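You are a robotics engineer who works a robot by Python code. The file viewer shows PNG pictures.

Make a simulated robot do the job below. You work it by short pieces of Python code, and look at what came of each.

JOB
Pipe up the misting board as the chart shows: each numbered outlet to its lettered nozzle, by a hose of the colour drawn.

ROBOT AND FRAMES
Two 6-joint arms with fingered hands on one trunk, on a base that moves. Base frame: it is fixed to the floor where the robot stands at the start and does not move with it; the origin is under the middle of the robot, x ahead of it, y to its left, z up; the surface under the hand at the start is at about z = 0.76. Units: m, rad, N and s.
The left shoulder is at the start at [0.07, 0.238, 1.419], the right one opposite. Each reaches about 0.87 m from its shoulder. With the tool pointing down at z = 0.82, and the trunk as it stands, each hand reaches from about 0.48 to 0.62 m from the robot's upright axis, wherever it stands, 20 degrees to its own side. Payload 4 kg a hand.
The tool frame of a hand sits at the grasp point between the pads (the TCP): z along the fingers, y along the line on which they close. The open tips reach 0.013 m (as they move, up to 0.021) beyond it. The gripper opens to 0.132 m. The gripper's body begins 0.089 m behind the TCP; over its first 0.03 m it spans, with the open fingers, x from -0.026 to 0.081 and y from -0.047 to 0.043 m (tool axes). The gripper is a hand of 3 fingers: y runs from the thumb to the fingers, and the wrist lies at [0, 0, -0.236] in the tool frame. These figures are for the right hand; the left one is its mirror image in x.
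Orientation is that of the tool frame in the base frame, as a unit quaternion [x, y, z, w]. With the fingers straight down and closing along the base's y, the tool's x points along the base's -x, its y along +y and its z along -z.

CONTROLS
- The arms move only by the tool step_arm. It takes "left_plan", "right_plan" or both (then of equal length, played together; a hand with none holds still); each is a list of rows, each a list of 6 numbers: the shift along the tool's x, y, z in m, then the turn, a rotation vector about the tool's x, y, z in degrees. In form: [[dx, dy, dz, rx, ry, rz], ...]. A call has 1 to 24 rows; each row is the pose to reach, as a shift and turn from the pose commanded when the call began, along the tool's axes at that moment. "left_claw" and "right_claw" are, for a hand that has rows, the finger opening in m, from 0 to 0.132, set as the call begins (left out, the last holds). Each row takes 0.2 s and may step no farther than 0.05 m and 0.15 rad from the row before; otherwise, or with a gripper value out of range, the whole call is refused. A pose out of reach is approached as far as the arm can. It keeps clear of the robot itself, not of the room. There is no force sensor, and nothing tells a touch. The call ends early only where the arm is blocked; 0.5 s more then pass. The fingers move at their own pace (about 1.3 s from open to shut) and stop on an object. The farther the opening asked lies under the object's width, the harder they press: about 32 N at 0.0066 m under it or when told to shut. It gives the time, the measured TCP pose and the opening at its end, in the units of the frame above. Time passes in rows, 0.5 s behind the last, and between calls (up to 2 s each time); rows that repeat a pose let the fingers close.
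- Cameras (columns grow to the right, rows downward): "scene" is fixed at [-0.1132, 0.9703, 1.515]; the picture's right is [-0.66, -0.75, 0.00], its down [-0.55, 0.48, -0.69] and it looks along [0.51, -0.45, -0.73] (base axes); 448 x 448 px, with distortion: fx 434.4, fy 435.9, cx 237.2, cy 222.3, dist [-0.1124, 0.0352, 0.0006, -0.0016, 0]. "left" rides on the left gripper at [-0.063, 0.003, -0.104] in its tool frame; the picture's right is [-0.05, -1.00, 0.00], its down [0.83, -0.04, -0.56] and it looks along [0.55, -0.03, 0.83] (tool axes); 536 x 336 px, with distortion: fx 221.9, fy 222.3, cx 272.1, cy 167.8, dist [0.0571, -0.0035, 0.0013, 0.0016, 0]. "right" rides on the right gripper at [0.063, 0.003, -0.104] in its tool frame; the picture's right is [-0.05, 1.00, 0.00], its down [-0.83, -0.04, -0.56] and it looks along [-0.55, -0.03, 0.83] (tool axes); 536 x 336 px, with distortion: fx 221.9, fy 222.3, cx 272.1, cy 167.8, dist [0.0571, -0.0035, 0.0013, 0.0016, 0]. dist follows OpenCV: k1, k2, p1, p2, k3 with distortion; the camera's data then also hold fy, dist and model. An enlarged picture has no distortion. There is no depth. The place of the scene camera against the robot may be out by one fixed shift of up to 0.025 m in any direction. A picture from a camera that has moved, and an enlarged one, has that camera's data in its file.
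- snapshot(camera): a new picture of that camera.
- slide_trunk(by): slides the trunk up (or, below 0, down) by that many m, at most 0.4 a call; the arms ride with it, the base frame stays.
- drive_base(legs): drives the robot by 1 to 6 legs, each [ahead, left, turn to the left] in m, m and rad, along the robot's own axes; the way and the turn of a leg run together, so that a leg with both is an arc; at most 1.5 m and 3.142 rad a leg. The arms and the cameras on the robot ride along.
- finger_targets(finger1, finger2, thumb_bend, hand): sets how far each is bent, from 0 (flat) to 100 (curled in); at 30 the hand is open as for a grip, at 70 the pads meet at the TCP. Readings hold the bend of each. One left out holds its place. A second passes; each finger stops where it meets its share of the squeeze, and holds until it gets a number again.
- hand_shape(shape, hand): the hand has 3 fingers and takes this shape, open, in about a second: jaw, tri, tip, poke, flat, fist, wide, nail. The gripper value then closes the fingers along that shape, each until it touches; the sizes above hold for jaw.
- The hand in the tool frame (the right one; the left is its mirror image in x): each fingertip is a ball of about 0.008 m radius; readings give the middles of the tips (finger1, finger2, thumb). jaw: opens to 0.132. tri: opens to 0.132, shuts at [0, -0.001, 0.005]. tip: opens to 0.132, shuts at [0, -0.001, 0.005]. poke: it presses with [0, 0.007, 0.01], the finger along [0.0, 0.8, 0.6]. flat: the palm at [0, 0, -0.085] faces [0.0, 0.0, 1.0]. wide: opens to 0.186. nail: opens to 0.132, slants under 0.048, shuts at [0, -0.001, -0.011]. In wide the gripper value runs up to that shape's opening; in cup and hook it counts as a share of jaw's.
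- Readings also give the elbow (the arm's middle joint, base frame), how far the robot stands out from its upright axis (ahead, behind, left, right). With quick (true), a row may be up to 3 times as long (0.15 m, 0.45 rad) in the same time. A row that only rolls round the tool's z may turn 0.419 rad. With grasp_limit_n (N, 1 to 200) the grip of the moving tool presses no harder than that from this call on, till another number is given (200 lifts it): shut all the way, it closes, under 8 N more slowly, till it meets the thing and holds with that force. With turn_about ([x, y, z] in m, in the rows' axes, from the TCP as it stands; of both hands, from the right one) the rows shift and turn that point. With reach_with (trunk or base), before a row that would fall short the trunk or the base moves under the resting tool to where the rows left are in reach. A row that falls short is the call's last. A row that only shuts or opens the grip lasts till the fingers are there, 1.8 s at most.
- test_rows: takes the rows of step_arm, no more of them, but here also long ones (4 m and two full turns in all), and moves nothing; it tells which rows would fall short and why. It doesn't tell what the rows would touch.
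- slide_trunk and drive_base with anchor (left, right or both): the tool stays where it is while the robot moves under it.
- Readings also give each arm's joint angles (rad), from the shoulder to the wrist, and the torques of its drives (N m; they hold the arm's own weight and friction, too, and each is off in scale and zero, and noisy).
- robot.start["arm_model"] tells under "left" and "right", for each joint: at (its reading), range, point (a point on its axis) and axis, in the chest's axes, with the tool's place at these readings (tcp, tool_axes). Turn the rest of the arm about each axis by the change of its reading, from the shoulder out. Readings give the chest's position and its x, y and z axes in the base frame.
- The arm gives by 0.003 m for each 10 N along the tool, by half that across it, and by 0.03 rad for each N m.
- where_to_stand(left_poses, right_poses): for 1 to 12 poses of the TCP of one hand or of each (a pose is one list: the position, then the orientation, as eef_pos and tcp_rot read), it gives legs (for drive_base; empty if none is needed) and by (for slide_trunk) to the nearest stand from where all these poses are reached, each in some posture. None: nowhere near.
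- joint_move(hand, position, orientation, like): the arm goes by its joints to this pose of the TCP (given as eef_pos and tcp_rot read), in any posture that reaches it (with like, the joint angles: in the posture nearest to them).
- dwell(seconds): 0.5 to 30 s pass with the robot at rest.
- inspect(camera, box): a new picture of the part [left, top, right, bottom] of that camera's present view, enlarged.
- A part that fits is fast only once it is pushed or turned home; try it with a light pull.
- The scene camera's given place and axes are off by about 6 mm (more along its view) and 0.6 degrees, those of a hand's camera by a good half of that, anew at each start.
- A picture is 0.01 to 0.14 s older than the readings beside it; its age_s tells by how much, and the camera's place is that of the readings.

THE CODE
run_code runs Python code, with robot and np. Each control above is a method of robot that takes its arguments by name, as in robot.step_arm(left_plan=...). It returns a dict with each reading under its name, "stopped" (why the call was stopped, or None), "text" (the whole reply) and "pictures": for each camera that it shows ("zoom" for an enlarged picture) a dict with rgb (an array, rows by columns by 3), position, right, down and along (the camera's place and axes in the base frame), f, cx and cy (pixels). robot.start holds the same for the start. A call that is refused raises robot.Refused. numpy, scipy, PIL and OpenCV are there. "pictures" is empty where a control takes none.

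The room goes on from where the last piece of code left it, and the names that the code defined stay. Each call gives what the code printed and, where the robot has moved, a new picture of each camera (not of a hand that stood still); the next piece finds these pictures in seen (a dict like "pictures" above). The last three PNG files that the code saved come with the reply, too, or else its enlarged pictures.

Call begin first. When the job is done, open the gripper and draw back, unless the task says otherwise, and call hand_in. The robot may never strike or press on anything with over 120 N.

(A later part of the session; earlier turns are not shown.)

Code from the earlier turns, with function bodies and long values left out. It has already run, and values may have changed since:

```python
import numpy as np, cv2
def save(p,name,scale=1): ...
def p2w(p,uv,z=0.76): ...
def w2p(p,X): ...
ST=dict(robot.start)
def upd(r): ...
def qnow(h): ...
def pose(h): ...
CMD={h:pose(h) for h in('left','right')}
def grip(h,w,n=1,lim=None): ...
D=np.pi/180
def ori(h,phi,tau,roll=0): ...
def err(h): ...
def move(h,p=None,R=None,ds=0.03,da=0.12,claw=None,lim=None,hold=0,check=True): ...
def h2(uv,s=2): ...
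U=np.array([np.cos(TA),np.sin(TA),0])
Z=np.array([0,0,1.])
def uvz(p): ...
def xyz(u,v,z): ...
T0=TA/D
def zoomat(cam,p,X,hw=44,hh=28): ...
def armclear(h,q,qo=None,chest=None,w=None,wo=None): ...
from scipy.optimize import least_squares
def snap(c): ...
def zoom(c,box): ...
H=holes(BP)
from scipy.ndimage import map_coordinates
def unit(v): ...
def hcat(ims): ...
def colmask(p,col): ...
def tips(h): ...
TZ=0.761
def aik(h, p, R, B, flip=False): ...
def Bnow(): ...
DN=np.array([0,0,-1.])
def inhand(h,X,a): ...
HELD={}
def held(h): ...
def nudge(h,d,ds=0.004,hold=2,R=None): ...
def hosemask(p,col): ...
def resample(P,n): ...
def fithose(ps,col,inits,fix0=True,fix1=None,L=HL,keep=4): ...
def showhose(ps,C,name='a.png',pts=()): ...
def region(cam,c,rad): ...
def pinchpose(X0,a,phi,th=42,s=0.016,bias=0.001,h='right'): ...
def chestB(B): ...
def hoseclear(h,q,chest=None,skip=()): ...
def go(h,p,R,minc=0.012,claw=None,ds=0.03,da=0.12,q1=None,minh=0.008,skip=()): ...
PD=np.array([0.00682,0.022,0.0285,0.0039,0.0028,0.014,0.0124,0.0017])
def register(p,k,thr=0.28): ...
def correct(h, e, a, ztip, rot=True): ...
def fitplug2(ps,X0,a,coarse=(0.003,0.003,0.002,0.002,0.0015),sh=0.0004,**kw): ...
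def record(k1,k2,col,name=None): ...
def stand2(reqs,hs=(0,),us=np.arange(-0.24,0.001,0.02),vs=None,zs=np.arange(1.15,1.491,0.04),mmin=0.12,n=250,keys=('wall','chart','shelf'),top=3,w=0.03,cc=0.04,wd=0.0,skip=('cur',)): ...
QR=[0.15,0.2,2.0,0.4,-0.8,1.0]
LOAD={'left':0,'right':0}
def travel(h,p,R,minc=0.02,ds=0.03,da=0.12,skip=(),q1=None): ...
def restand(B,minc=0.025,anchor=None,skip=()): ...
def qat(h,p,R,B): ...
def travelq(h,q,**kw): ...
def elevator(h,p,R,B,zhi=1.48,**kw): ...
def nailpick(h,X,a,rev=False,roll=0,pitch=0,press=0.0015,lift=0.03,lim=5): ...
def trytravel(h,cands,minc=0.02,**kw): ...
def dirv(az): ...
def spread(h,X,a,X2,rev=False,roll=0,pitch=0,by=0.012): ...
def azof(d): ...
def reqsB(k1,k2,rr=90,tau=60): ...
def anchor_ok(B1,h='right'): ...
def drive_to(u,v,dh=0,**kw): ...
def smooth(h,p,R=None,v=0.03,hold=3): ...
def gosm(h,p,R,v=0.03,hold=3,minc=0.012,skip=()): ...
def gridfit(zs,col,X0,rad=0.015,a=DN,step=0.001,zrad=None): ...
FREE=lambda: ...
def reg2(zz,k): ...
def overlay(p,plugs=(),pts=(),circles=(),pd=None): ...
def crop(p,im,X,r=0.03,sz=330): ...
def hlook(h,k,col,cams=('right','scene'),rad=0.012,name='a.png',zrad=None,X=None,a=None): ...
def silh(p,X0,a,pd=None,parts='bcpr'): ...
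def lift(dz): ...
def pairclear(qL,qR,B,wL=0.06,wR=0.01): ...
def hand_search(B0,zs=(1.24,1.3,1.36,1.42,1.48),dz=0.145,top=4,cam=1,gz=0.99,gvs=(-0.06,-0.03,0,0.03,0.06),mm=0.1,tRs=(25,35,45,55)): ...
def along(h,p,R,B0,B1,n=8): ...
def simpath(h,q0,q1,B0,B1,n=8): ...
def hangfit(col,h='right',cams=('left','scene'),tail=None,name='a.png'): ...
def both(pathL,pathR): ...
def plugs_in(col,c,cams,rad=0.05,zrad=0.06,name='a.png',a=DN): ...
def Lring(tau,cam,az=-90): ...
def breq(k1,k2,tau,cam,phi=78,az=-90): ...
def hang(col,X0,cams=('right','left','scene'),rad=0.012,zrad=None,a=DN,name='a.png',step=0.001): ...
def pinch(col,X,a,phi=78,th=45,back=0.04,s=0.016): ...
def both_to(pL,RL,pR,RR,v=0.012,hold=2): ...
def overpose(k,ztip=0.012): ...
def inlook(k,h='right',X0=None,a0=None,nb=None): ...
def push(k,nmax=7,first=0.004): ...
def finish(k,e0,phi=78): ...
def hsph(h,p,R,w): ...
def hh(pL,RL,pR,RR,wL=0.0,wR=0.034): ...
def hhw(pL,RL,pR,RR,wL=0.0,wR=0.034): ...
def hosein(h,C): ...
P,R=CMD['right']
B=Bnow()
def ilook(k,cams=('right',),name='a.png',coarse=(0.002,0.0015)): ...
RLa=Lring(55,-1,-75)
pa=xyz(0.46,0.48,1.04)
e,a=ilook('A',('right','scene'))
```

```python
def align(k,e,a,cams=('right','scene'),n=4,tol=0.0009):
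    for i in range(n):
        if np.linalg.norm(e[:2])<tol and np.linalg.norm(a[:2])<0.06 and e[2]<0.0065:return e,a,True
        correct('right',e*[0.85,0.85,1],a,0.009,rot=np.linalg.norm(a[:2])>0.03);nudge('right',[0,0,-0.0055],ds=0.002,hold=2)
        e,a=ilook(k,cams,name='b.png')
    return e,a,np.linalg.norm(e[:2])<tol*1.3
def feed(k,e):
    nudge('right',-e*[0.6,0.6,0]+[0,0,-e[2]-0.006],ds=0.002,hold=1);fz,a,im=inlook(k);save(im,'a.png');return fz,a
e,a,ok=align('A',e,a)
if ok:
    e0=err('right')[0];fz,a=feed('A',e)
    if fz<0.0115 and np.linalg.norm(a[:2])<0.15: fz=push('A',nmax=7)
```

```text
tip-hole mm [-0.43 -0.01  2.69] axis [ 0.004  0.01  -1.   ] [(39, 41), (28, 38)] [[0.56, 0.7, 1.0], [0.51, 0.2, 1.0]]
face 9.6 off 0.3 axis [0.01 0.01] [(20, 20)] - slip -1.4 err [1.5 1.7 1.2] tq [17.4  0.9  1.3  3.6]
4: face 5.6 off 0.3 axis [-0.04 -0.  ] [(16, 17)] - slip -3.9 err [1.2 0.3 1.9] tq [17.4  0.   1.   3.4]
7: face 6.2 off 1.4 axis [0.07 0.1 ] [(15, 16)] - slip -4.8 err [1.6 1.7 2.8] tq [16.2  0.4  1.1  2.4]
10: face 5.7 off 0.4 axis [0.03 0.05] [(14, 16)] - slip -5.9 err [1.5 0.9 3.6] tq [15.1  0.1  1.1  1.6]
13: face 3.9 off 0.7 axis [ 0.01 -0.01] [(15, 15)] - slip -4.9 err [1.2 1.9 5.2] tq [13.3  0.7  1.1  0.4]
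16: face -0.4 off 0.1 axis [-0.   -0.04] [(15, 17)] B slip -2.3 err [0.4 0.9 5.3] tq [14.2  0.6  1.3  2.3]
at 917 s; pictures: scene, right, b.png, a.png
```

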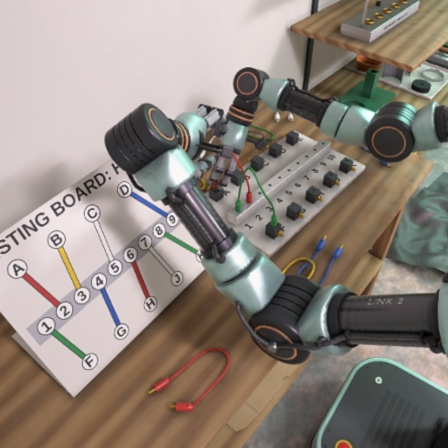

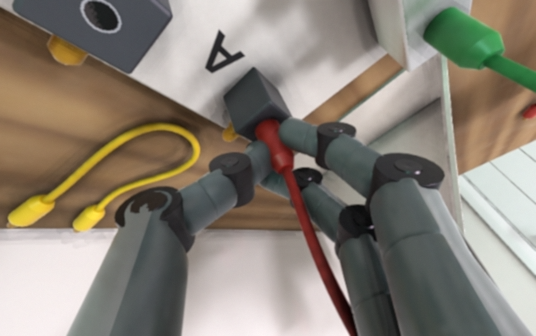

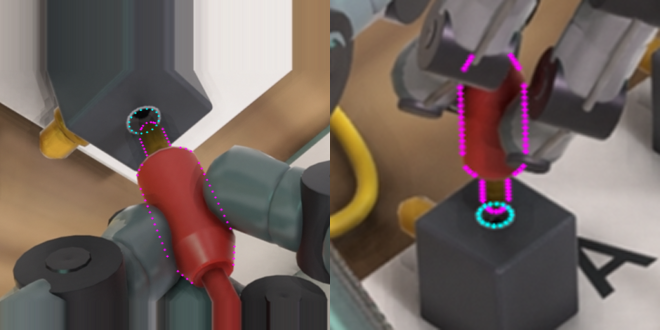

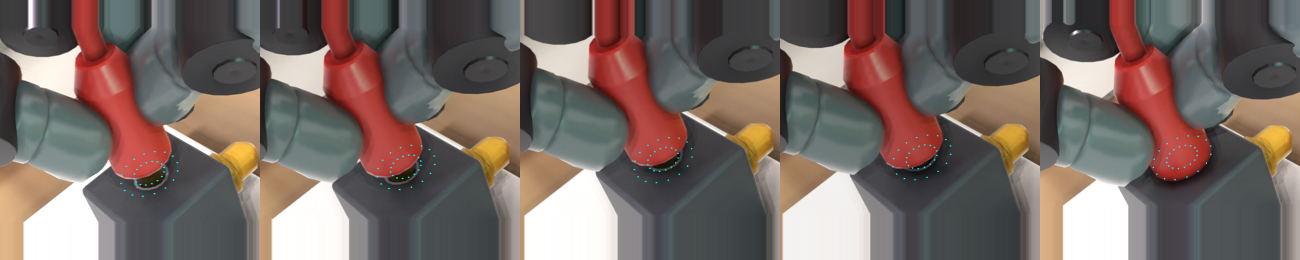

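```python
ff=finish('A',e0,phi=80)
USED=[('1','F'),('2','A')]
nudge('right',-0.05*dirv(80)+[0,0,0.03],ds=0.02,hold=1)
record('2','A','red','b.png')
```

```text
face -0.3 off 0.1 axis [0.02 0.01] [(15, 16)] B slip -3.3 err [0.5 0.8 6.8] tq [13.7  1.   1.1  1. ]
pull face 0.7 off 0.7 axis [0.05 0.1 ] [(14, 15)] - slip -4.2 err [ 0.9  2.4 -3.2] tq [24.7 -2.3  1.   7.8]
free face 0.4 off 0.0 axis [0.02 0.03] [(38, 38)] B slip 23.5 err [ 0.9  0.4 -0.6] tq [19.4  0.5  1.   3.7]
arch top [0.5415 0.4161 0.9331] 83.8
at 925 s; pictures: scene, right, a.png, b.png
```

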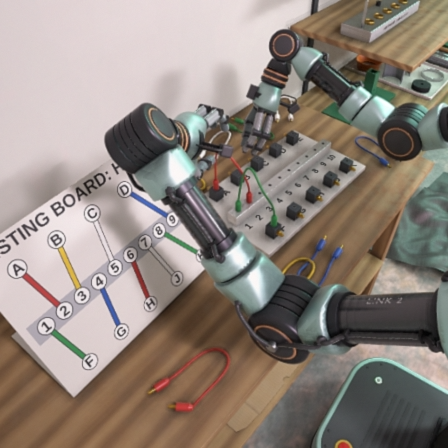

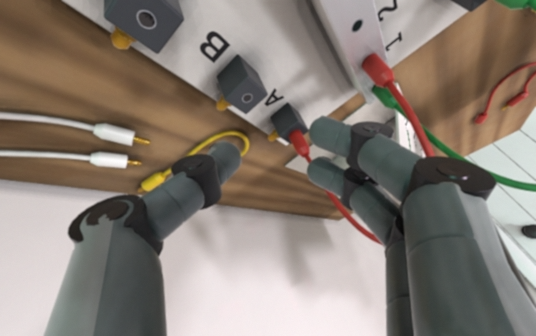

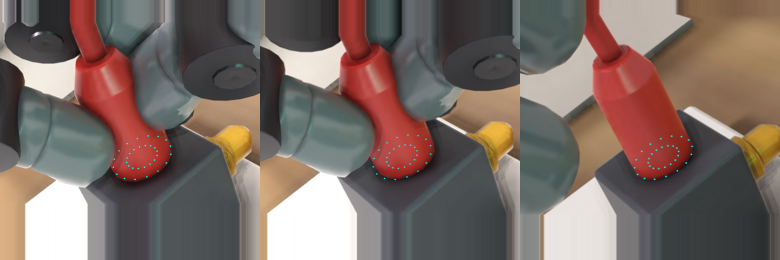

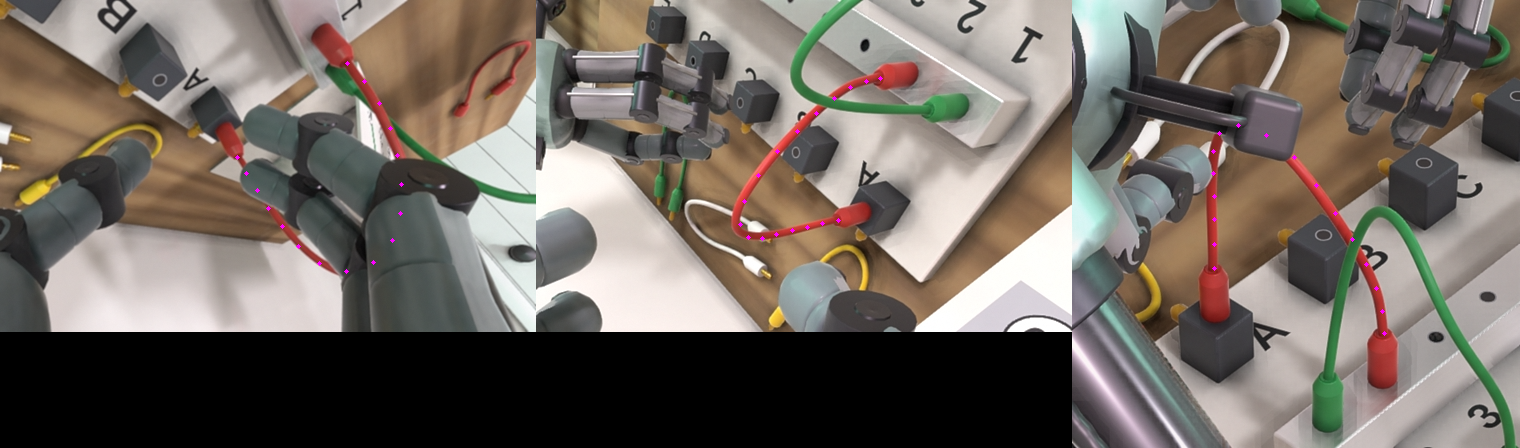

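```python
print(QR);restand(np.r_[Bnow()[:3],1.36])
travelq('right',np.array(QR),ds=0.045,da=0.14)
ap=p2w(seen['scene'],(222,351),0.764);print('apex',uvz(ap))
Rv=ori('left',T0+0,0);pv=ap+[0,0,0.10]
o=stand2([('left',ap+[0,0,0.01],Rv,False),('left',pv,Rv,False)],hs=(0,),us=np.arange(-0.3,-0.1,0.02),vs=np.arange(0.3,0.6,0.04),top=1);print(o)
upd(robot.hand_shape(shape='nail',hand='left'));grip('left',0.02,n=1)
elevator('left',pv,Rv,o[0][0],zhi=1.44,ds=0.045,da=0.14)
```

```text
[0.15, 0.2, 2.0, 0.4, -0.8, 1.0]
trunk [-0.1478, 0.3764, 1.3611] None
apex [0.2941 0.7064 0.764 ]
[(array([-0.24,  0.42,  0.  ,  1.39]), 0.35, {'wall': 0.428, 'chart': 0.113, 'shelf': 0.822, 'hose': 0.243, 'arm': 0.22}, array([ 0.4469,  0.0889,  0.8756,  0.0826, -1.3249,  1.5121]))]
trunk [-0.1484, 0.3762, 1.4398] None
base [-0.2414  0.4151  0.0079] None
trunk [-0.2946, 0.3796, 1.3911] None
at 949 s; pictures: scene, right, left
```

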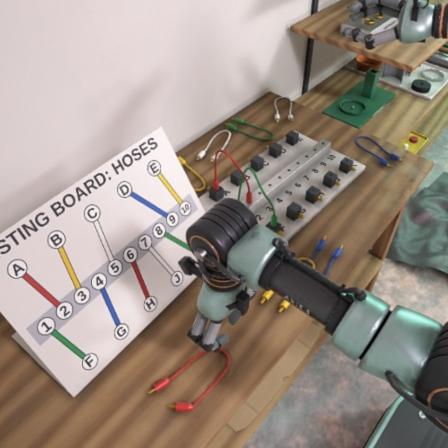

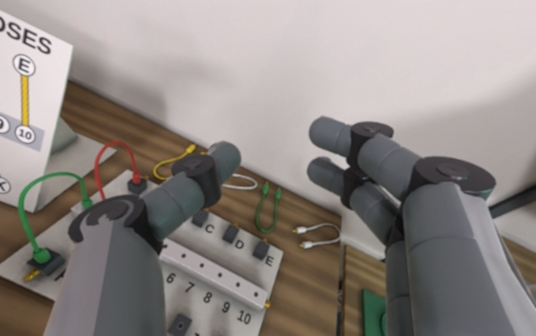

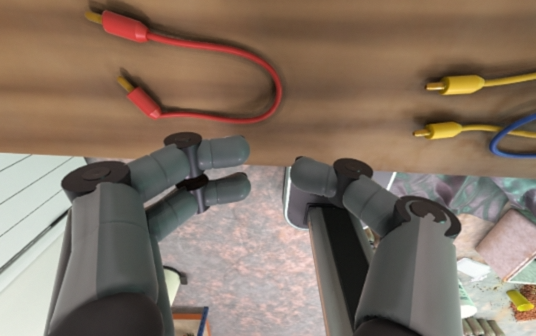

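```python
def flatfit(col,p,px,cams,z=0.765,name=None):
    C0=resample(np.array([p2w(p,q,z) for q in px]),17);c=C0.mean(0)
    ps=[z_ for z_ in(region(cm,c,0.08) for cm in cams) if z_ is not None];C,cost=fithose(ps,col,[C0],fix0=False)
    if name:showhose(ps,C,name)
    print('cost',round(cost,1),'z',np.round(C[::2,2],3));return C
C=flatfit('red',seen['left'],[(149,36),(190,42),(235,51),(266,66),(279,90),(270,113),(245,121),(205,117),(160,115)],('left','scene'))
def apexpose(h,Gp,t,press=0.003):
    az=np.arctan2(t[1],t[0])/D;R=ori(h,az,0);c=Gp.copy();c[2]=TZ+0.0095-press;return c+0.011*R[:,2],R
Gp=C[8];t=unit((C[9]-C[7])*[1,1,0]);t=t*np.sign(t@U);print(uvz(Gp),azof(t))
def apexpick(h,Gp,t,w=0.016,lift_=0.04):
    p,R=apexpose(h,Gp,t);move(h,p+[0,0,0.015],R,ds=0.015,hold=2,claw=w)
    e=Gp-(tips(h)[:2].mean(0)+tips(h)[2])/2;e[2]=0;nudge(h,e+[0,0,-0.015],ds=0.004);print('err',np.round(err(h)[0]*1000,1),tips(h)[:,2])
    z1=zoom(h,[190,100,350,210]);grip(h,0.0,n=3,lim=5);z2=zoom(h,[190,100,350,210]);print(np.round(np.array(ST[h+'_fingertips'])[:,1:].ravel()*1000,1))
    nudge(h,[0,0,lift_],ds=0.006);z3=zoom(h,[190,100,350,210]);save(hcat([z['rgb'][:,90:-90] for z in(z1,z2,z3)]),'a.png')
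apexpick('left',Gp,t)
```

```text
cost 12.3 z [0.766 0.761 0.757 0.757 0.761 0.766 0.765 0.762 0.759]
[0.3027 0.7009 0.7614] -4.240792180148907
err [ 0.4 -1.4  0.3] [0.7676 0.7679 0.7687]
[  7.2  -9.5   6.4 -10.6 -11.2 -11.1]
at 956 s; pictures: scene, left, a.png
```

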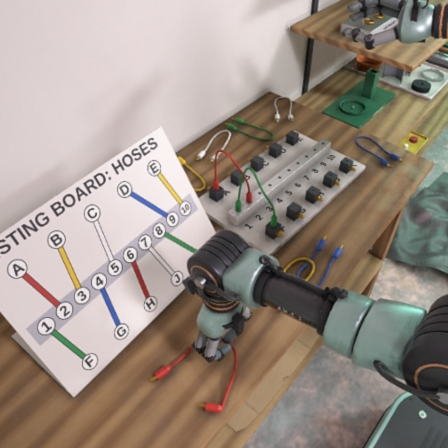

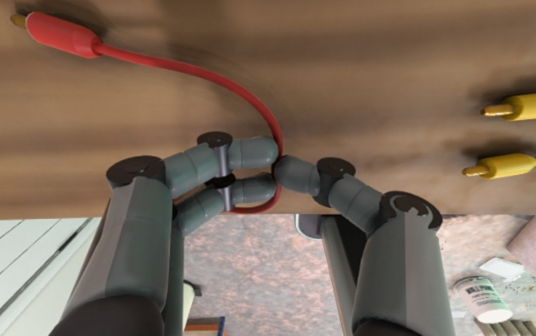

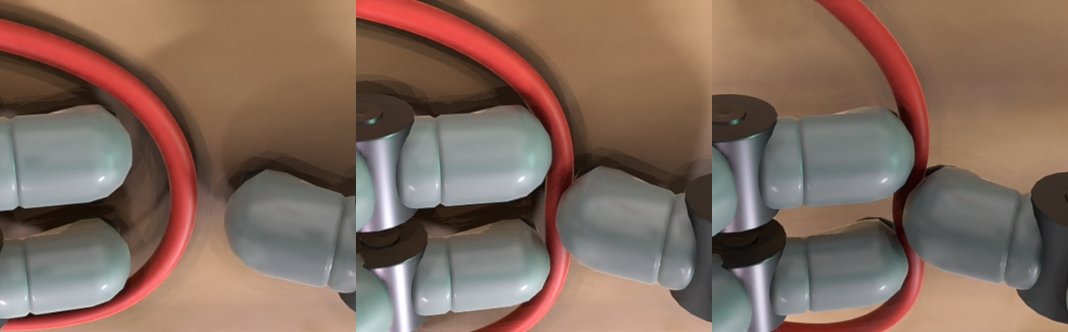

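```python
P,R=CMD['left'];smooth('left',P+xyz(0,0.03,0.06),v=0.015,hold=0);smooth('left',P+xyz(0,0.04,0.13),v=0.015,hold=3)
a1=snap('left');s1=region('scene',CMD['left'][0]-[0,0,0.06],0.11)
smooth('left',CMD['left'][0],Lring(40,1),hold=3);upd(robot.dwell(seconds=8))
print(np.round(np.array(ST['left_fingertips'])[:,1:].ravel()*1000,1));s2=region('scene',CMD['left'][0]-[0,0,0.06],0.11)
save(hcat([a1['rgb'],s1['rgb'],s2['rgb']]),'a.png')
```

```text
[  3.7  -9.4   4.3 -10.  -11.2 -11.1]
at 972 s; pictures: scene, left, a.png
```

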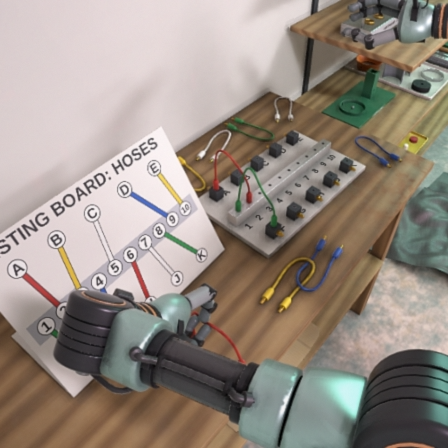

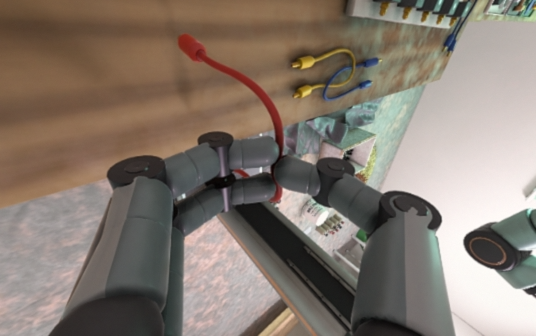

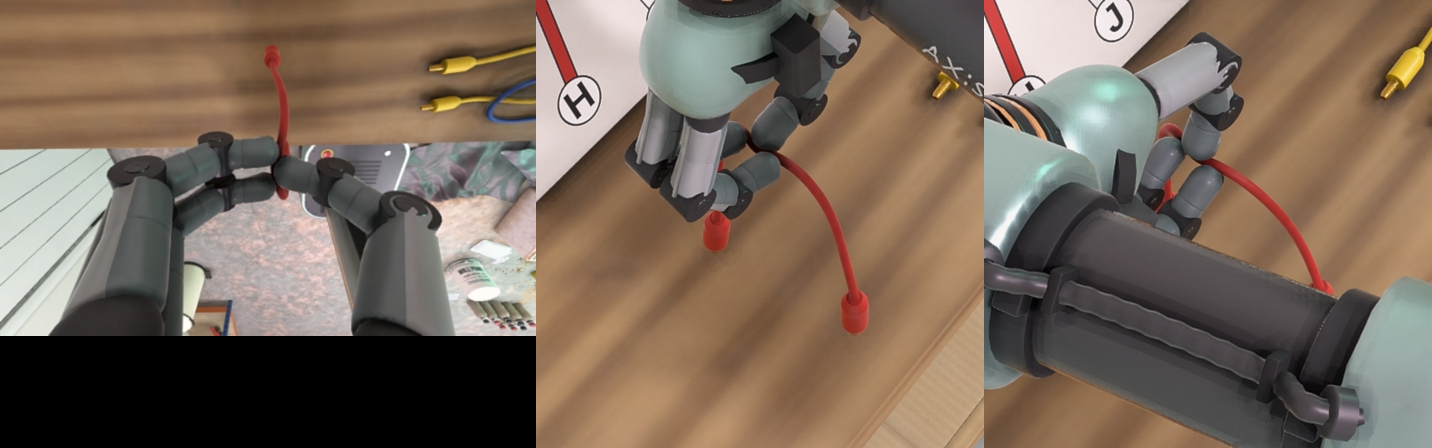

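```python
P,R=CMD['left'];Rv=ori('left',T0,0)
smooth('left',xyz(0.32,0.79,0.905),Rv,hold=1)
for v_,z_ in((0.775,0.875),(0.745,0.835),(0.715,0.80),(0.695,0.768)):move('left',xyz(0.32,v_,z_),ds=0.012)
grip('left',0.02,n=3);nudge('left',[0,0,0.09],ds=0.02,hold=0)
restand(Bnow()+[0,-0.22,0,0])
p=snap('left');z1=region('left',xyz(0.29,0.465,0.765),0.06);z2=region('scene',xyz(0.29,0.465,0.765),0.08);save(hcat([z1['rgb'],z2['rgb']]),'a.png')
```

```text
base [-0.2419  0.1947  0.0079] None
at 985 s; pictures: scene, right, left, a.png
```

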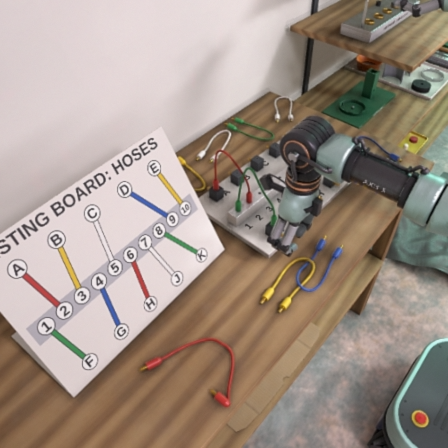

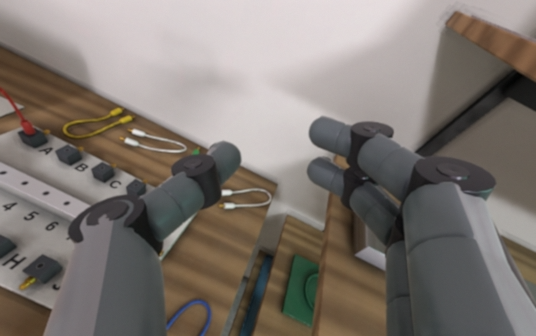

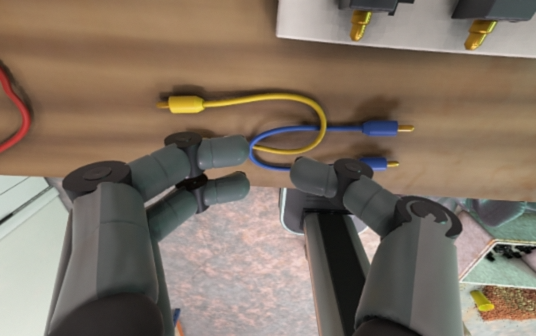

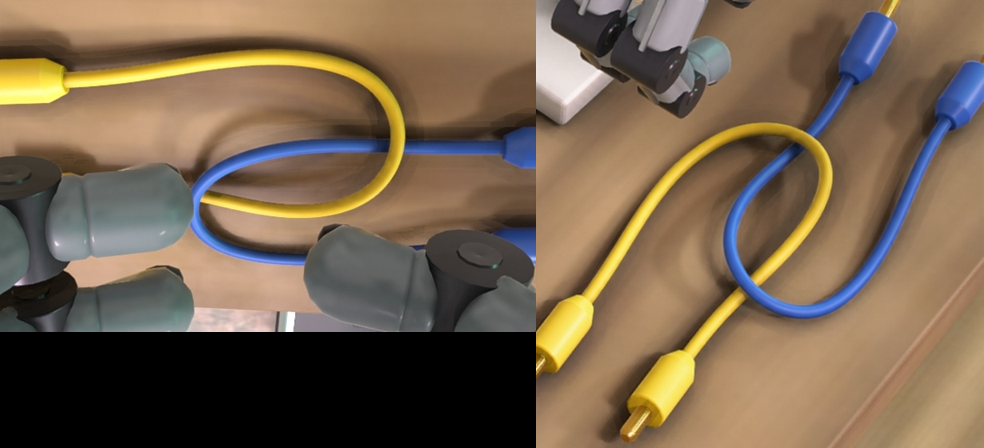

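```python
p=seen['left']
C=flatfit('yellow',p,[(205,104),(240,99),(280,96),(308,101),(322,118),(319,139),(298,151),(260,148),(215,141),(195,139)],('left','scene'),z=0.766,name='b.png')
Cb=flatfit('blue',p,[(362,128),(330,128),(290,128),(262,134),(250,149),(258,164),(290,169),(330,167),(360,165)],('left','scene'),z=0.766)
def at(C,s):
    Cf=resample(C,241);i=int(s*1000);return Cf[i],unit((Cf[i+8]-Cf[i-8])*[1,1,0])
print([np.round(uvz(x),3).tolist() for x in C[::4]])
Cbf=resample(Cb,100)
for s in(0.095,0.1,0.105,0.11):
    Gp,t=at(C,s);pp,R=apexpose('left',Gp,t);T=pp+np.array([[.012,.016,-.011],[-.012,.016,-.011],[0,-.016,-.011]])@R.T
    print(s,np.round(uvz(Gp),3),round(azof(t)),np.round(np.linalg.norm((T[:,None]-Cbf[None])[...,:2],axis=2).min(1),4),aik('left',pp,R,Bnow()))
```

```text
cost 20.3 z [0.759 0.766 0.767 0.763 0.762 0.766 0.771 0.771 0.763]
cost 39.1 z [0.765 0.765 0.769 0.774 0.77  0.763 0.762 0.764 0.767]
[[0.314, 0.546, 0.759], [0.327, 0.489, 0.767], [0.323, 0.431, 0.762], [0.278, 0.442, 0.771], [0.281, 0.5, 0.763]]
0.095 [0.33  0.455 0.763] -94 [0.0454 0.0433 0.0123] (array([[ 0.8011,  0.0348,  0.1897,  0.0289, -0.9913, -0.1137]]), array([-9.]))
0.1 [0.329 0.45  0.763] -99 [0.0454 0.042  0.0118] (array([[ 0.8006,  0.027 ,  0.1897,  0.0225, -0.9906, -0.19  ]]), array([-9.]))
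0.105 [0.329 0.445 0.762] -105 [0.0456 0.0405 0.0115] (array([[ 0.8001,  0.0192,  0.1897,  0.016 , -0.99  , -0.2775]]), array([-9.]))
0.11 [0.327 0.44  0.762] -110 [0.0442 0.0373 0.01  ] (array([[ 0.7983,  0.012 ,  0.1897,  0.01  , -0.988 , -0.3655]]), array([-9.]))
at 985 s; pictures: b.png
```

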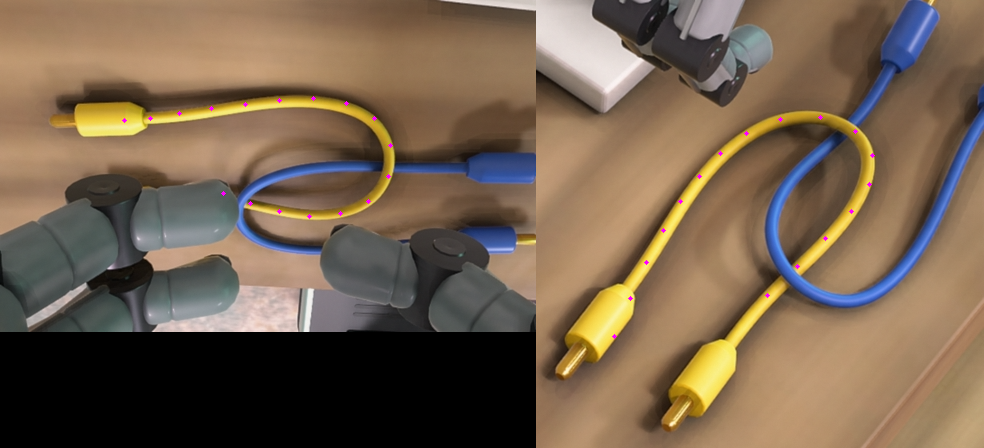

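```python
def flatfit(col,p,px,z=0.765,name=None,zoomcam=None):
    C0=resample(np.array([p2w(p,q,z) for q in px]),25)
    q=region(zoomcam,C0.mean(0),0.07) if zoomcam else p
    q['pxm']=q['f']/abs((C0.mean(0)-q['position'])@q['along']);q['kpx']=max(5,0.0045*q['pxm']*2.2);dt=hosemask(q,col)
    Nn=np.cross(Z,np.gradient(C0,axis=0));Nn/=np.linalg.norm(Nn,axis=1)[:,None];Hh,Ww=dt.shape
    def res(x):
        C=C0+Nn*x[:,None]/1000;Dn=np.vstack([C,(C[1:]+C[:-1])/2]);uv=w2p(q,Dn);d=map_coordinates(dt,[uv[:,1],uv[:,0]],order=1,mode='nearest')/q['pxm']
        return np.r_[np.sqrt(np.log1p((d/0.002)**2)),np.diff(C,3,axis=0).ravel()/0.003,x/6,x[[0,-1]]/1]
    s=least_squares(res,np.zeros(25),jac=lambda x:np.stack([res(x+0.3*e)-res(x-0.3*e) for e in np.eye(25)],1)/0.6,max_nfev=30);C=C0+Nn*s.x[:,None]/1000
    L=np.linalg.norm(np.diff(C,axis=0),axis=1).sum();print('length',round(L,3),'ends',np.round(uvz(C[0])[:2],3),np.round(uvz(C[-1])[:2],3))
    if name:showhose([q],C,name)
    return C
def at(C,s):
    L=np.linalg.norm(np.diff(C,axis=0),axis=1).sum();Cf=resample(C,int(L*1000)+1);i=int(s*1000);return Cf[i],unit((Cf[i+8]-Cf[i-8])*[1,1,0])
move('left',CMD['left'][0]+xyz(-0.045,0,0),ds=0.02,hold=2);p=snap('left');save(p,'a.png',2)
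```

```text
at 987 s; pictures: scene, left, a.png
```

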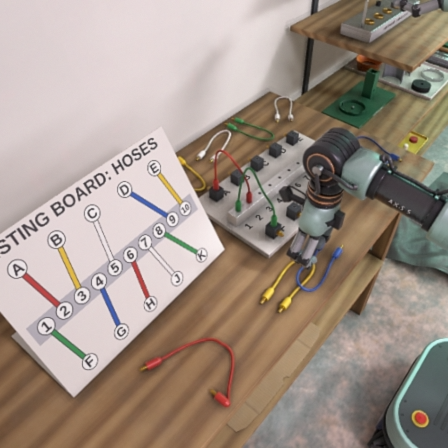

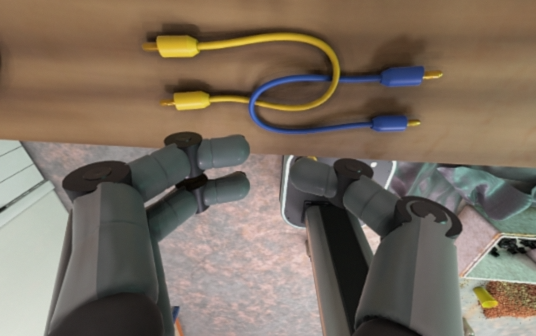

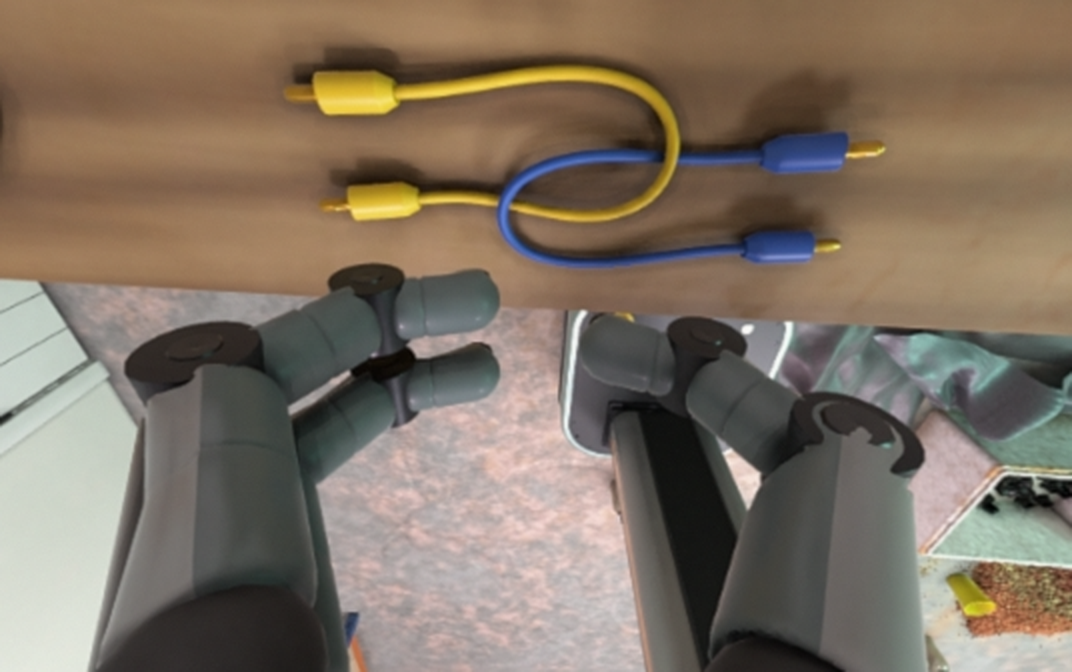

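```python
H2=lambda L:[h2(q) for q in L]
C=flatfit('yellow',p,H2([(396,92),(470,85),(560,72),(620,78),(660,105),(673,150),(655,192),(605,215),(540,211),(470,198),(418,199)]),z=0.766)
Cb=flatfit('blue',p,H2([(762,156),(690,158),(600,156),(540,170),(507,200),(510,238),(555,260),(620,261),(690,255),(745,249)]),z=0.766);Cbf=resample(Cb,100)
for s in(0.095,0.1,0.105,0.11):
    Gp,t=at(C,s);pp,R=apexpose('left',Gp,t);T=pp+np.array([[.012,.016,-.011],[-.012,.016,-.011],[0,-.016,-.011]])@R.T
    print(s,np.round(uvz(Gp),3),round(azof(t)),np.round(np.linalg.norm((T[:,None]-Cbf[None])[...,:2],axis=2).min(1),4),np.round(aik('left',pp,R,np.r_[Bnow()[:3],1.3])[1],2),round(hoseclear('left',aik('left',pp,R,np.r_[Bnow()[:3],1.3])[0][0],chestB(np.r_[Bnow()[:3],1.3])),3))
```

```text
length 0.25 ends [0.319 0.535] [0.279 0.532]
length 0.244 ends [0.304 0.386] [0.263 0.38 ]
0.095 [0.326 0.442 0.766] -114 [0.0444 0.0342 0.0103] [0.47] 0.018
0.1 [0.324 0.437 0.766] -123 [0.0421 0.0286 0.009 ] [0.47] 0.023
0.105 [0.321 0.433 0.766] -131 [0.0393 0.0231 0.0075] [0.46] 0.03
0.11 [0.317 0.43  0.766] -142 [0.0347 0.0153 0.0059] [0.45] 0.041
at 987 s; pictures: none, as the robot has not moved
```

```python
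def hosefix(h,col,Gp,t,z=0.765):
    # sideways correction of a flat hose point from the hand's own camera
    q=region(h,Gp,0.022);q['pxm']=q['f']/abs((Gp-q['position'])@q['along']);m=colmask(q,col) if col!='white' else (cv2.cvtColor(q['rgb'],cv2.COLOR_RGB2HSV)[...,2]>165)&(cv2.cvtColor(q['rgb'],cv2.COLOR_RGB2HSV)[...,1]<45)
    dt=cv2.distanceTransform(m.astype(np.uint8),cv2.DIST_L2,5);n=np.cross(Z,t);ds=np.arange(-0.007,0.0071,0.0003);sc=0
    for s in(-0.003,0,0.003):
        uv=w2p(q,Gp+s*t+ds[:,None]*n);sc=sc+map_coordinates(dt,[uv[:,1],uv[:,0]],order=1,mode='constant')
    return Gp+n*ds[sc.argmax()] if sc.max()>6 else Gp
def apexpick(h,col,Gp,t,w=0.014,lift_=0.02,tilt=None):
    p,R=apexpose(h,Gp,t);move(h,p+[0,0,0.014],R,ds=0.012,hold=3,claw=w)
    G2=hosefix(h,col,Gp,t);e=G2-(tips(h)[:2].mean(0)+tips(h)[2])/2;e[2]=0;nudge(h,e+[0,0,-0.014],ds=0.004);print('fix',np.round((G2-Gp)*1000,1),'err',np.round(err(h)[0]*1000,1),tips(h)[:,2])
    z1=zoom(h,[190,100,350,210]);grip(h,0.0,n=3,lim=5);print(np.round(np.array(ST[h+'_fingertips'])[:,1:].ravel()*1000,1))
    nudge(h,[0,0,lift_],ds=0.006);z3=zoom(h,[190,100,350,210]);save(hcat([z['rgb'][:,70:-70] for z in(z1,z3)]),'a.png')
Gp,t=at(C,0.1);pp,R=apexpose('left',Gp,t)
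go('left',pp+[0,0,0.125],R,minc=0.01);restand(np.r_[Bnow()[:3],1.31],minc=0.01)
apexpick('left','yellow',Gp,t,w=0.012)
```

```text
Traceback (most recent call last):
  File "code203", line 14, in <module>
    go('left',pp+[0,0,0.125],R,minc=0.01);restand(np.r_[Bnow()[:3],1.31],minc=0.01)
                                          ~~~~~~~^^^^^^^^^^^^^^^^^^^^^^^^^^^^^^^^^^
  File "code89", line 53, in restand
    if d and min(d.values())<minc: raise RuntimeError(f'restand clearance {fmt({k:v for k,v in d.items() if v<0.06})}')
                                   ^^^^^^^^^^^^^^^^^^^^^^^^^^^^^^^^^^^^^^^^^^^^^^^^^^^^^^^^^^^^^^^^^^^^^^^^^^^^^^^^^^^^
RuntimeError: restand clearance {'lefttable': 0.03, 'leftboard': 0.009, 'lefthose': 0.023}
at 991 s; pictures: scene, left
```

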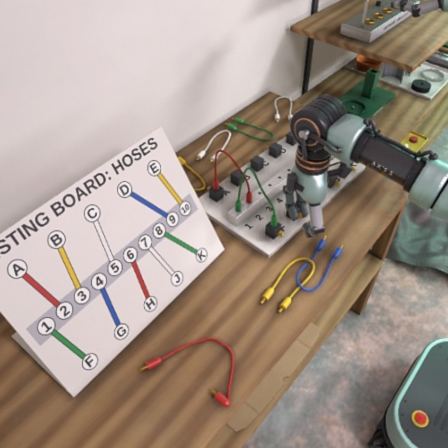

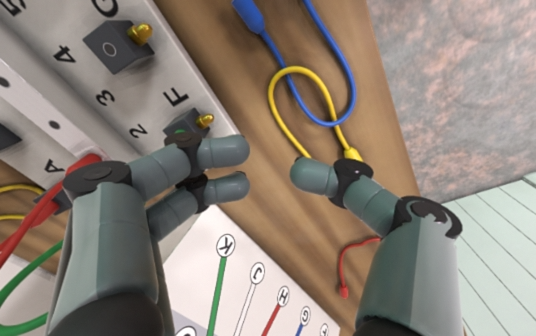

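```python
Gp,t=at(C,0.036);pp,R=apexpose('left',Gp,t);print(uvz(Gp),azof(t))
go('left',pp+[0,0,0.12],R,minc=0.01);restand(np.r_[Bnow()[:3],1.31],minc=0.005)
apexpick('left','yellow',Gp,t,w=0.012,lift_=0.004)
nudge('left',xyz(-0.006,0.045,0),ds=0.008,hold=1);nudge('left',[0,0,-0.003],hold=0);grip('left',0.016,n=3)
nudge('left',[0,0,0.03],ds=0.015,hold=0);go('left',xyz(0.275,0.5,0.86),ori('left',T0,0));move('left',hold=2);p=snap('left');save(p,'b.png',2)
```

```text
[0.325  0.4997 0.766 ] -79.72006266950417
trunk [-0.2621, 0.1608, 1.3122] None
fix [-0.4 -0.1  0. ] err [-0.1  1.6  1.4] [0.7691 0.7691 0.7696]
[  3.7  -9.9   3.5  -9.4 -12.4 -10.3]
at 1011 s; pictures: scene, right, left, a.png, b.png
```

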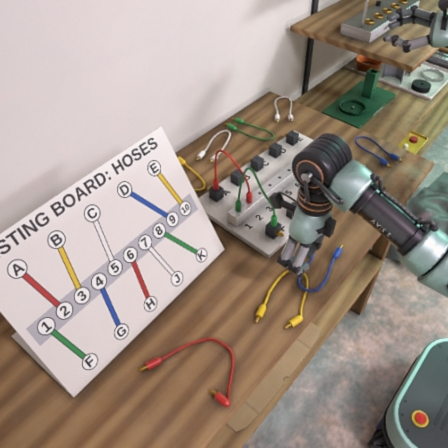

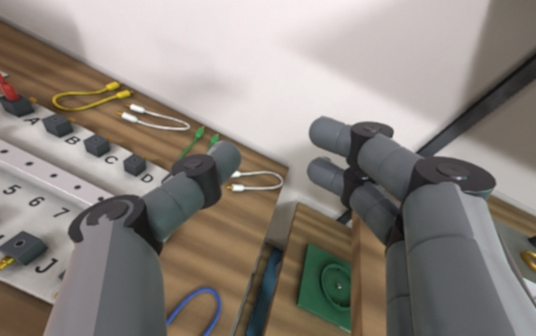

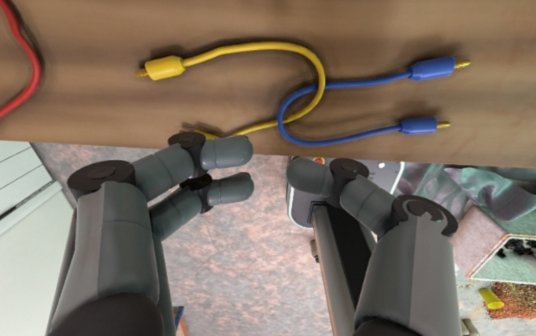

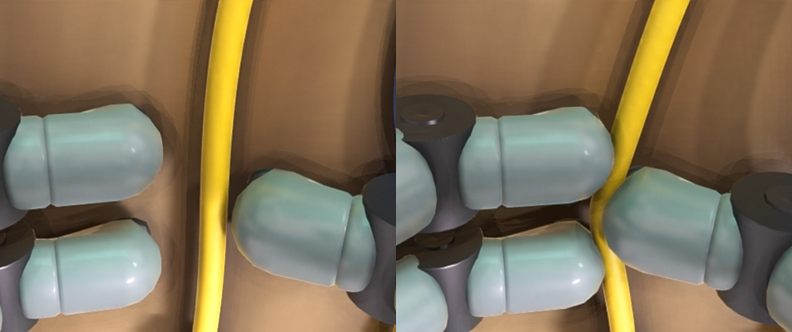

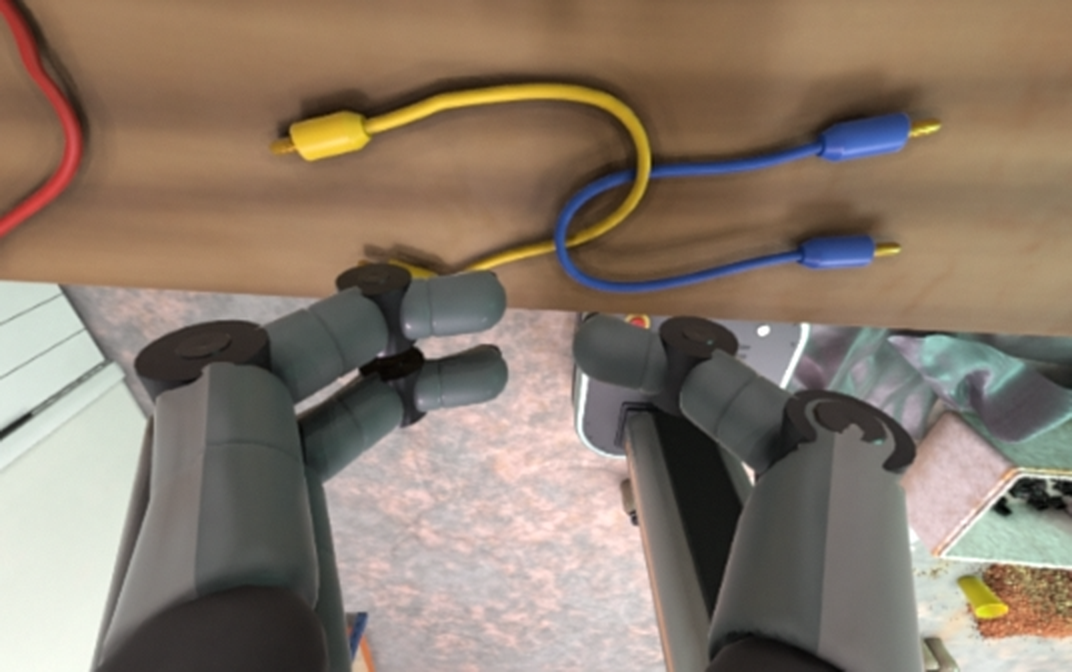

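```python
C=flatfit('yellow',p,H2([(366,127),(440,102),(520,91),(590,95),(630,120),(644,165),(628,210),(580,240),(500,258),(440,276)]),z=0.766)
Cb=flatfit('blue',p,H2([(820,149),(740,166),(650,172),(590,190),(562,225),(572,270),(620,287),(700,278),(800,257)]),z=0.766);Cbf=resample(Cb,100)
Gp,t=at(C,0.103);pp,R=apexpose('left',Gp,t);T=pp+np.array([[.012,.014,-.011],[-.012,.014,-.011],[0,-.014,-.011],[.012,.04,-.02],[-.012,.04,-.02]])@R.T
print(np.round(uvz(Gp),3),round(azof(t)),np.round(np.linalg.norm((T[:3,None]-Cbf[None])[...,:2],axis=2).min(1),4),[np.round(uvz(x),3) for x in T[3:]])
go('left',pp+[0,0,0.05],R,minc=0.005)
apexpick('left','yellow',Gp,t,w=0.012,lift_=0.018)
```

```text
length 0.248 ends [0.31  0.577] [0.244 0.552]
length 0.251 ends [0.31  0.389] [0.263 0.379]
[0.323 0.477 0.766] -117 [0.0467 0.0313 0.0192] [array([0.364, 0.469, 0.776]), array([0.353, 0.448, 0.776])]
fix [ 0.8 -0.3  0. ] err [ 0.9  1.6 -0.1] [0.7667 0.7675 0.7678]
[  7.2  -9.7   6.1 -10.   -9.3 -10.5]
at 1022 s; pictures: scene, left, a.png
```

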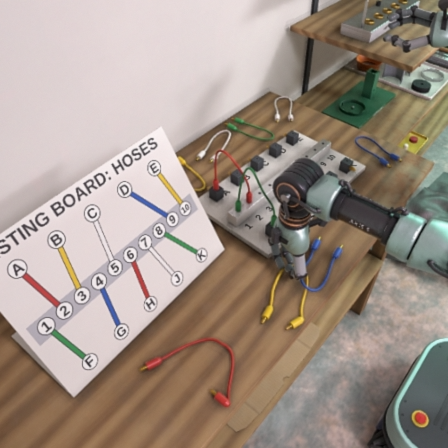

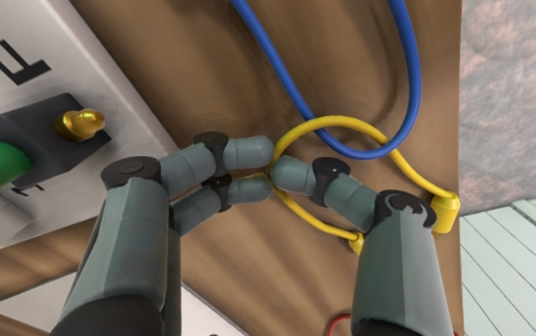

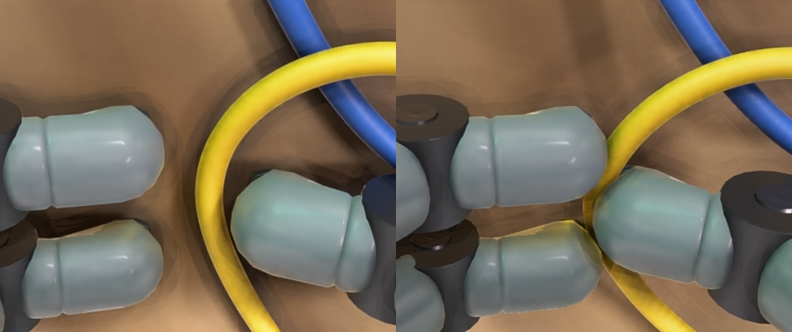

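```python
P,R=CMD['left'];ims=[]
for p_ in((0.30,0.44,0.80),(0.295,0.38,0.815),(0.295,0.335,0.835)):
    print(np.round(aik('left',xyz(*p_),R,Bnow())[1],2),end=' ');move('left',xyz(*p_),ds=0.01,hold=1);ims.append(region('scene',xyz(0.28,0.44,0.78),0.14)['rgb'])
save(hcat(ims),'a.png')
```

```text
[0.31] [0.13] [-0.19] Traceback (most recent call last):
  File "code206", line 3, in <module>
    print(np.round(aik('left',xyz(*p_),R,Bnow())[1],2),end=' ');move('left',xyz(*p_),ds=0.01,hold=1);ims.append(region('scene',xyz(0.28,0.44,0.78),0.14)['rgb'])
                                                                ~~~~^^^^^^^^^^^^^^^^^^^^^^^^^^^^^^^^
  File "code6", line 51, in move
    return run(h,path+[path[-1]]*hold,claw,lim)
  File "code23", line 11, in run
    if t: raise RuntimeError('test: '+t[:300])
          ^^^^^^^^^^^^^^^^^^^^^^^^^^^^^^^^^^^^
RuntimeError: test: row 3, 4, 5, 6 (row 3: the arm would meet the robot's body; short by 0.004 m and 0.0 rad; the last pose is in reach with the trunk moved by 0.1 m; with reach_with the robot looks for a place from which the rows are in reach)
at 1028 s; pictures: scene, left, 1943_zoom.png, 1947_zoom.png
```

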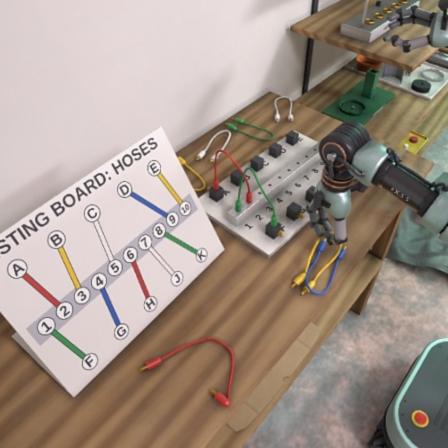

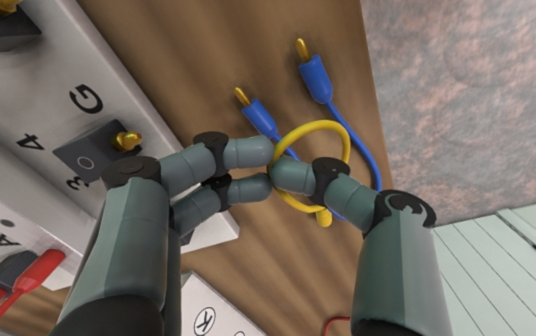

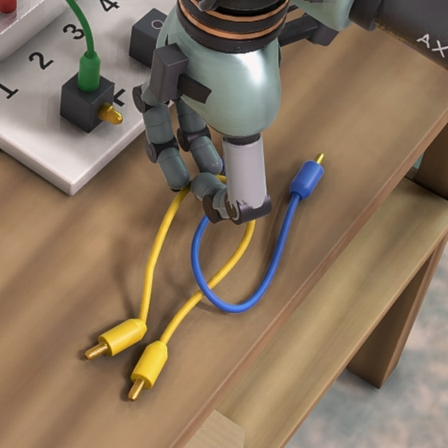

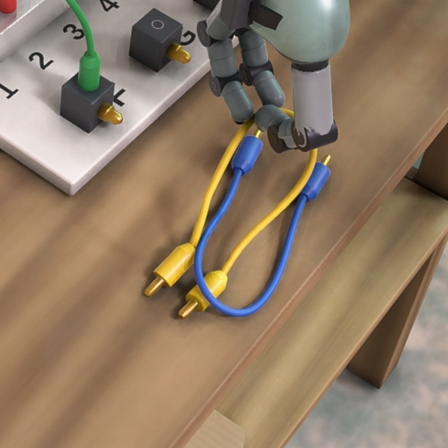

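```python
B=Bnow();drive_to(B[0],B[1]-0.05,B[2]);s1=region('scene',xyz(0.28,0.42,0.78),0.14)
lift(0.06);lift(0.08);LOAD['left']=0.17
s2=region('scene',xyz(0.28,0.40,0.83),0.14);save(hcat([s1['rgb'],s2['rgb']]),'a.png');print(uvz(pose('left')[0]),Bnow())
def lreq(k1,k2,tau,cam,az=-90,zl=0.145,phi=78):
    m=(H[k1]+H[k2])/2;RL=Lring(tau,cam,az)
    return [('right',*pinchpose(H[k1],DN,T0+phi,45),False),('right',*pinchpose(H[k2],DN,T0+phi,45),False),('right',*pinchpose(H[k1],DN,T0+phi,36),False),('left',m+[0,0,zl-0.02]+0.011*RL[:,2],RL,False),('left',m+xyz(0,-0.015,zl+0.04)+0.011*RL[:,2],RL,False)]
for tau,az in((30,-90),(35,-80),(42,-85)):
    o=stand2(lreq('B','3',tau,1,az),hs=(0,5,10,15),us=np.arange(-0.16,-0.01,0.02),vs=np.arange(0.16,0.46,0.01),top=1,mmin=0.08,cc=0.03);print(tau,az,[(np.round(x[0],2),x[1],x[2]) for x in o])
```

```text
base [-0.2428  0.1461  0.0652] None
[0.2975 0.3273 0.9527] [-0.2427  0.1463  0.0652  1.4478]
30 -90 [(array([-0.12,  0.32,  5.  ,  1.19]), 0.19, {'wall': 0.181, 'chart': 0.073, 'shelf': 0.265, 'hose': 0.001, 'arm': 0.109})]
35 -80 [(array([-0.12,  0.27, 10.  ,  1.19]), 0.19, {'wall': 0.18, 'chart': 0.074, 'shelf': 0.252, 'hose': -0.001, 'arm': 0.102})]
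42 -85 [(array([-0.12,  0.3 , 10.  ,  1.15]), 0.24, {'wall': 0.181, 'chart': 0.051, 'shelf': 0.258, 'hose': 0.001, 'arm': 0.062})]
at 1036 s; pictures: scene, right, left, a.png
```

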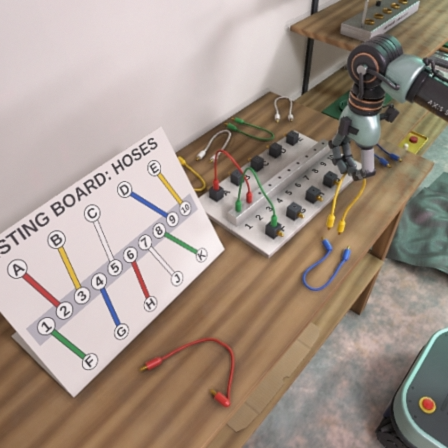

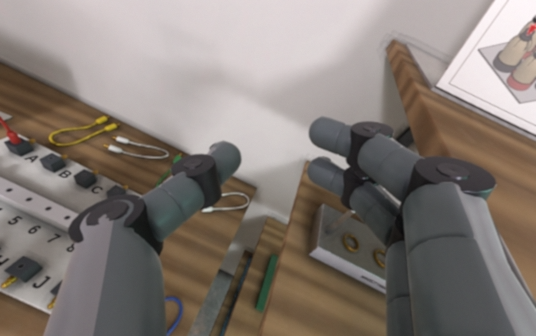

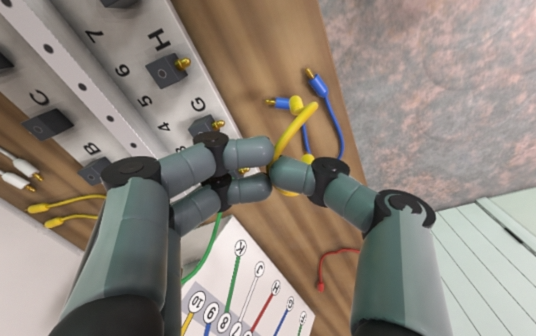

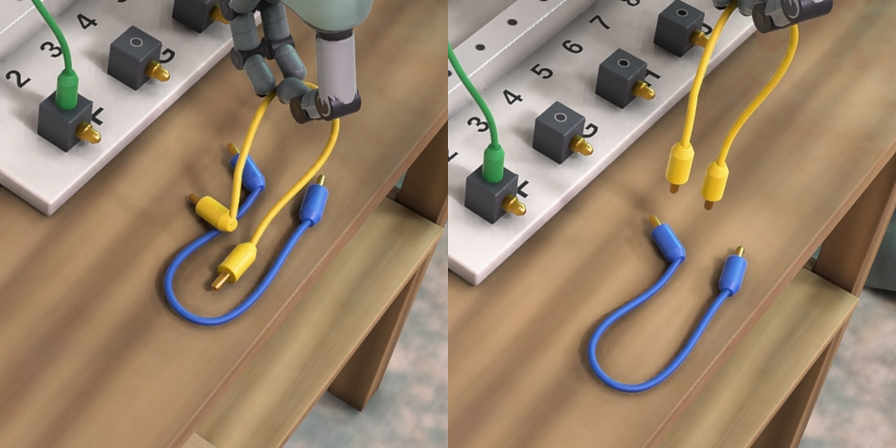

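```python
def toboard(B,PL,RL,Xpre,phi=78,back=0.11):
    B=np.array(B,float);qL=qat('left',PL,RL,B);pR,RR=pinchpose(Xpre,DN,T0+phi,45);qR=qat('right',pR-back*dirv(phi),RR,B)
    if Bnow()[3]<1.47:restand(np.r_[Bnow()[:3],1.48],minc=-0.02)
    travelq('left',qL,ds=0.04,da=0.13);travelq('right',qR,ds=0.045,da=0.14)
    restand(B,minc=0.0);move('left',PL,RL,hold=4)
    print(uvz(pose('left')[0]),uvz(pose('right')[0]))
toboard([-0.12,0.30,7,1.19],xyz(0.53,0.315,1.0),Lring(36,1,-85),xyz(0.55,0.32,0.85))
```

```text
trunk [-0.2539, 0.1103, 1.4815] None
base [-0.1173  0.3002  6.8834] None
trunk [-0.1544, 0.2803, 1.191] None
[0.5271 0.3158 1.0012] [0.533 0.208 0.872]
at 1068 s; pictures: scene, right, left
```

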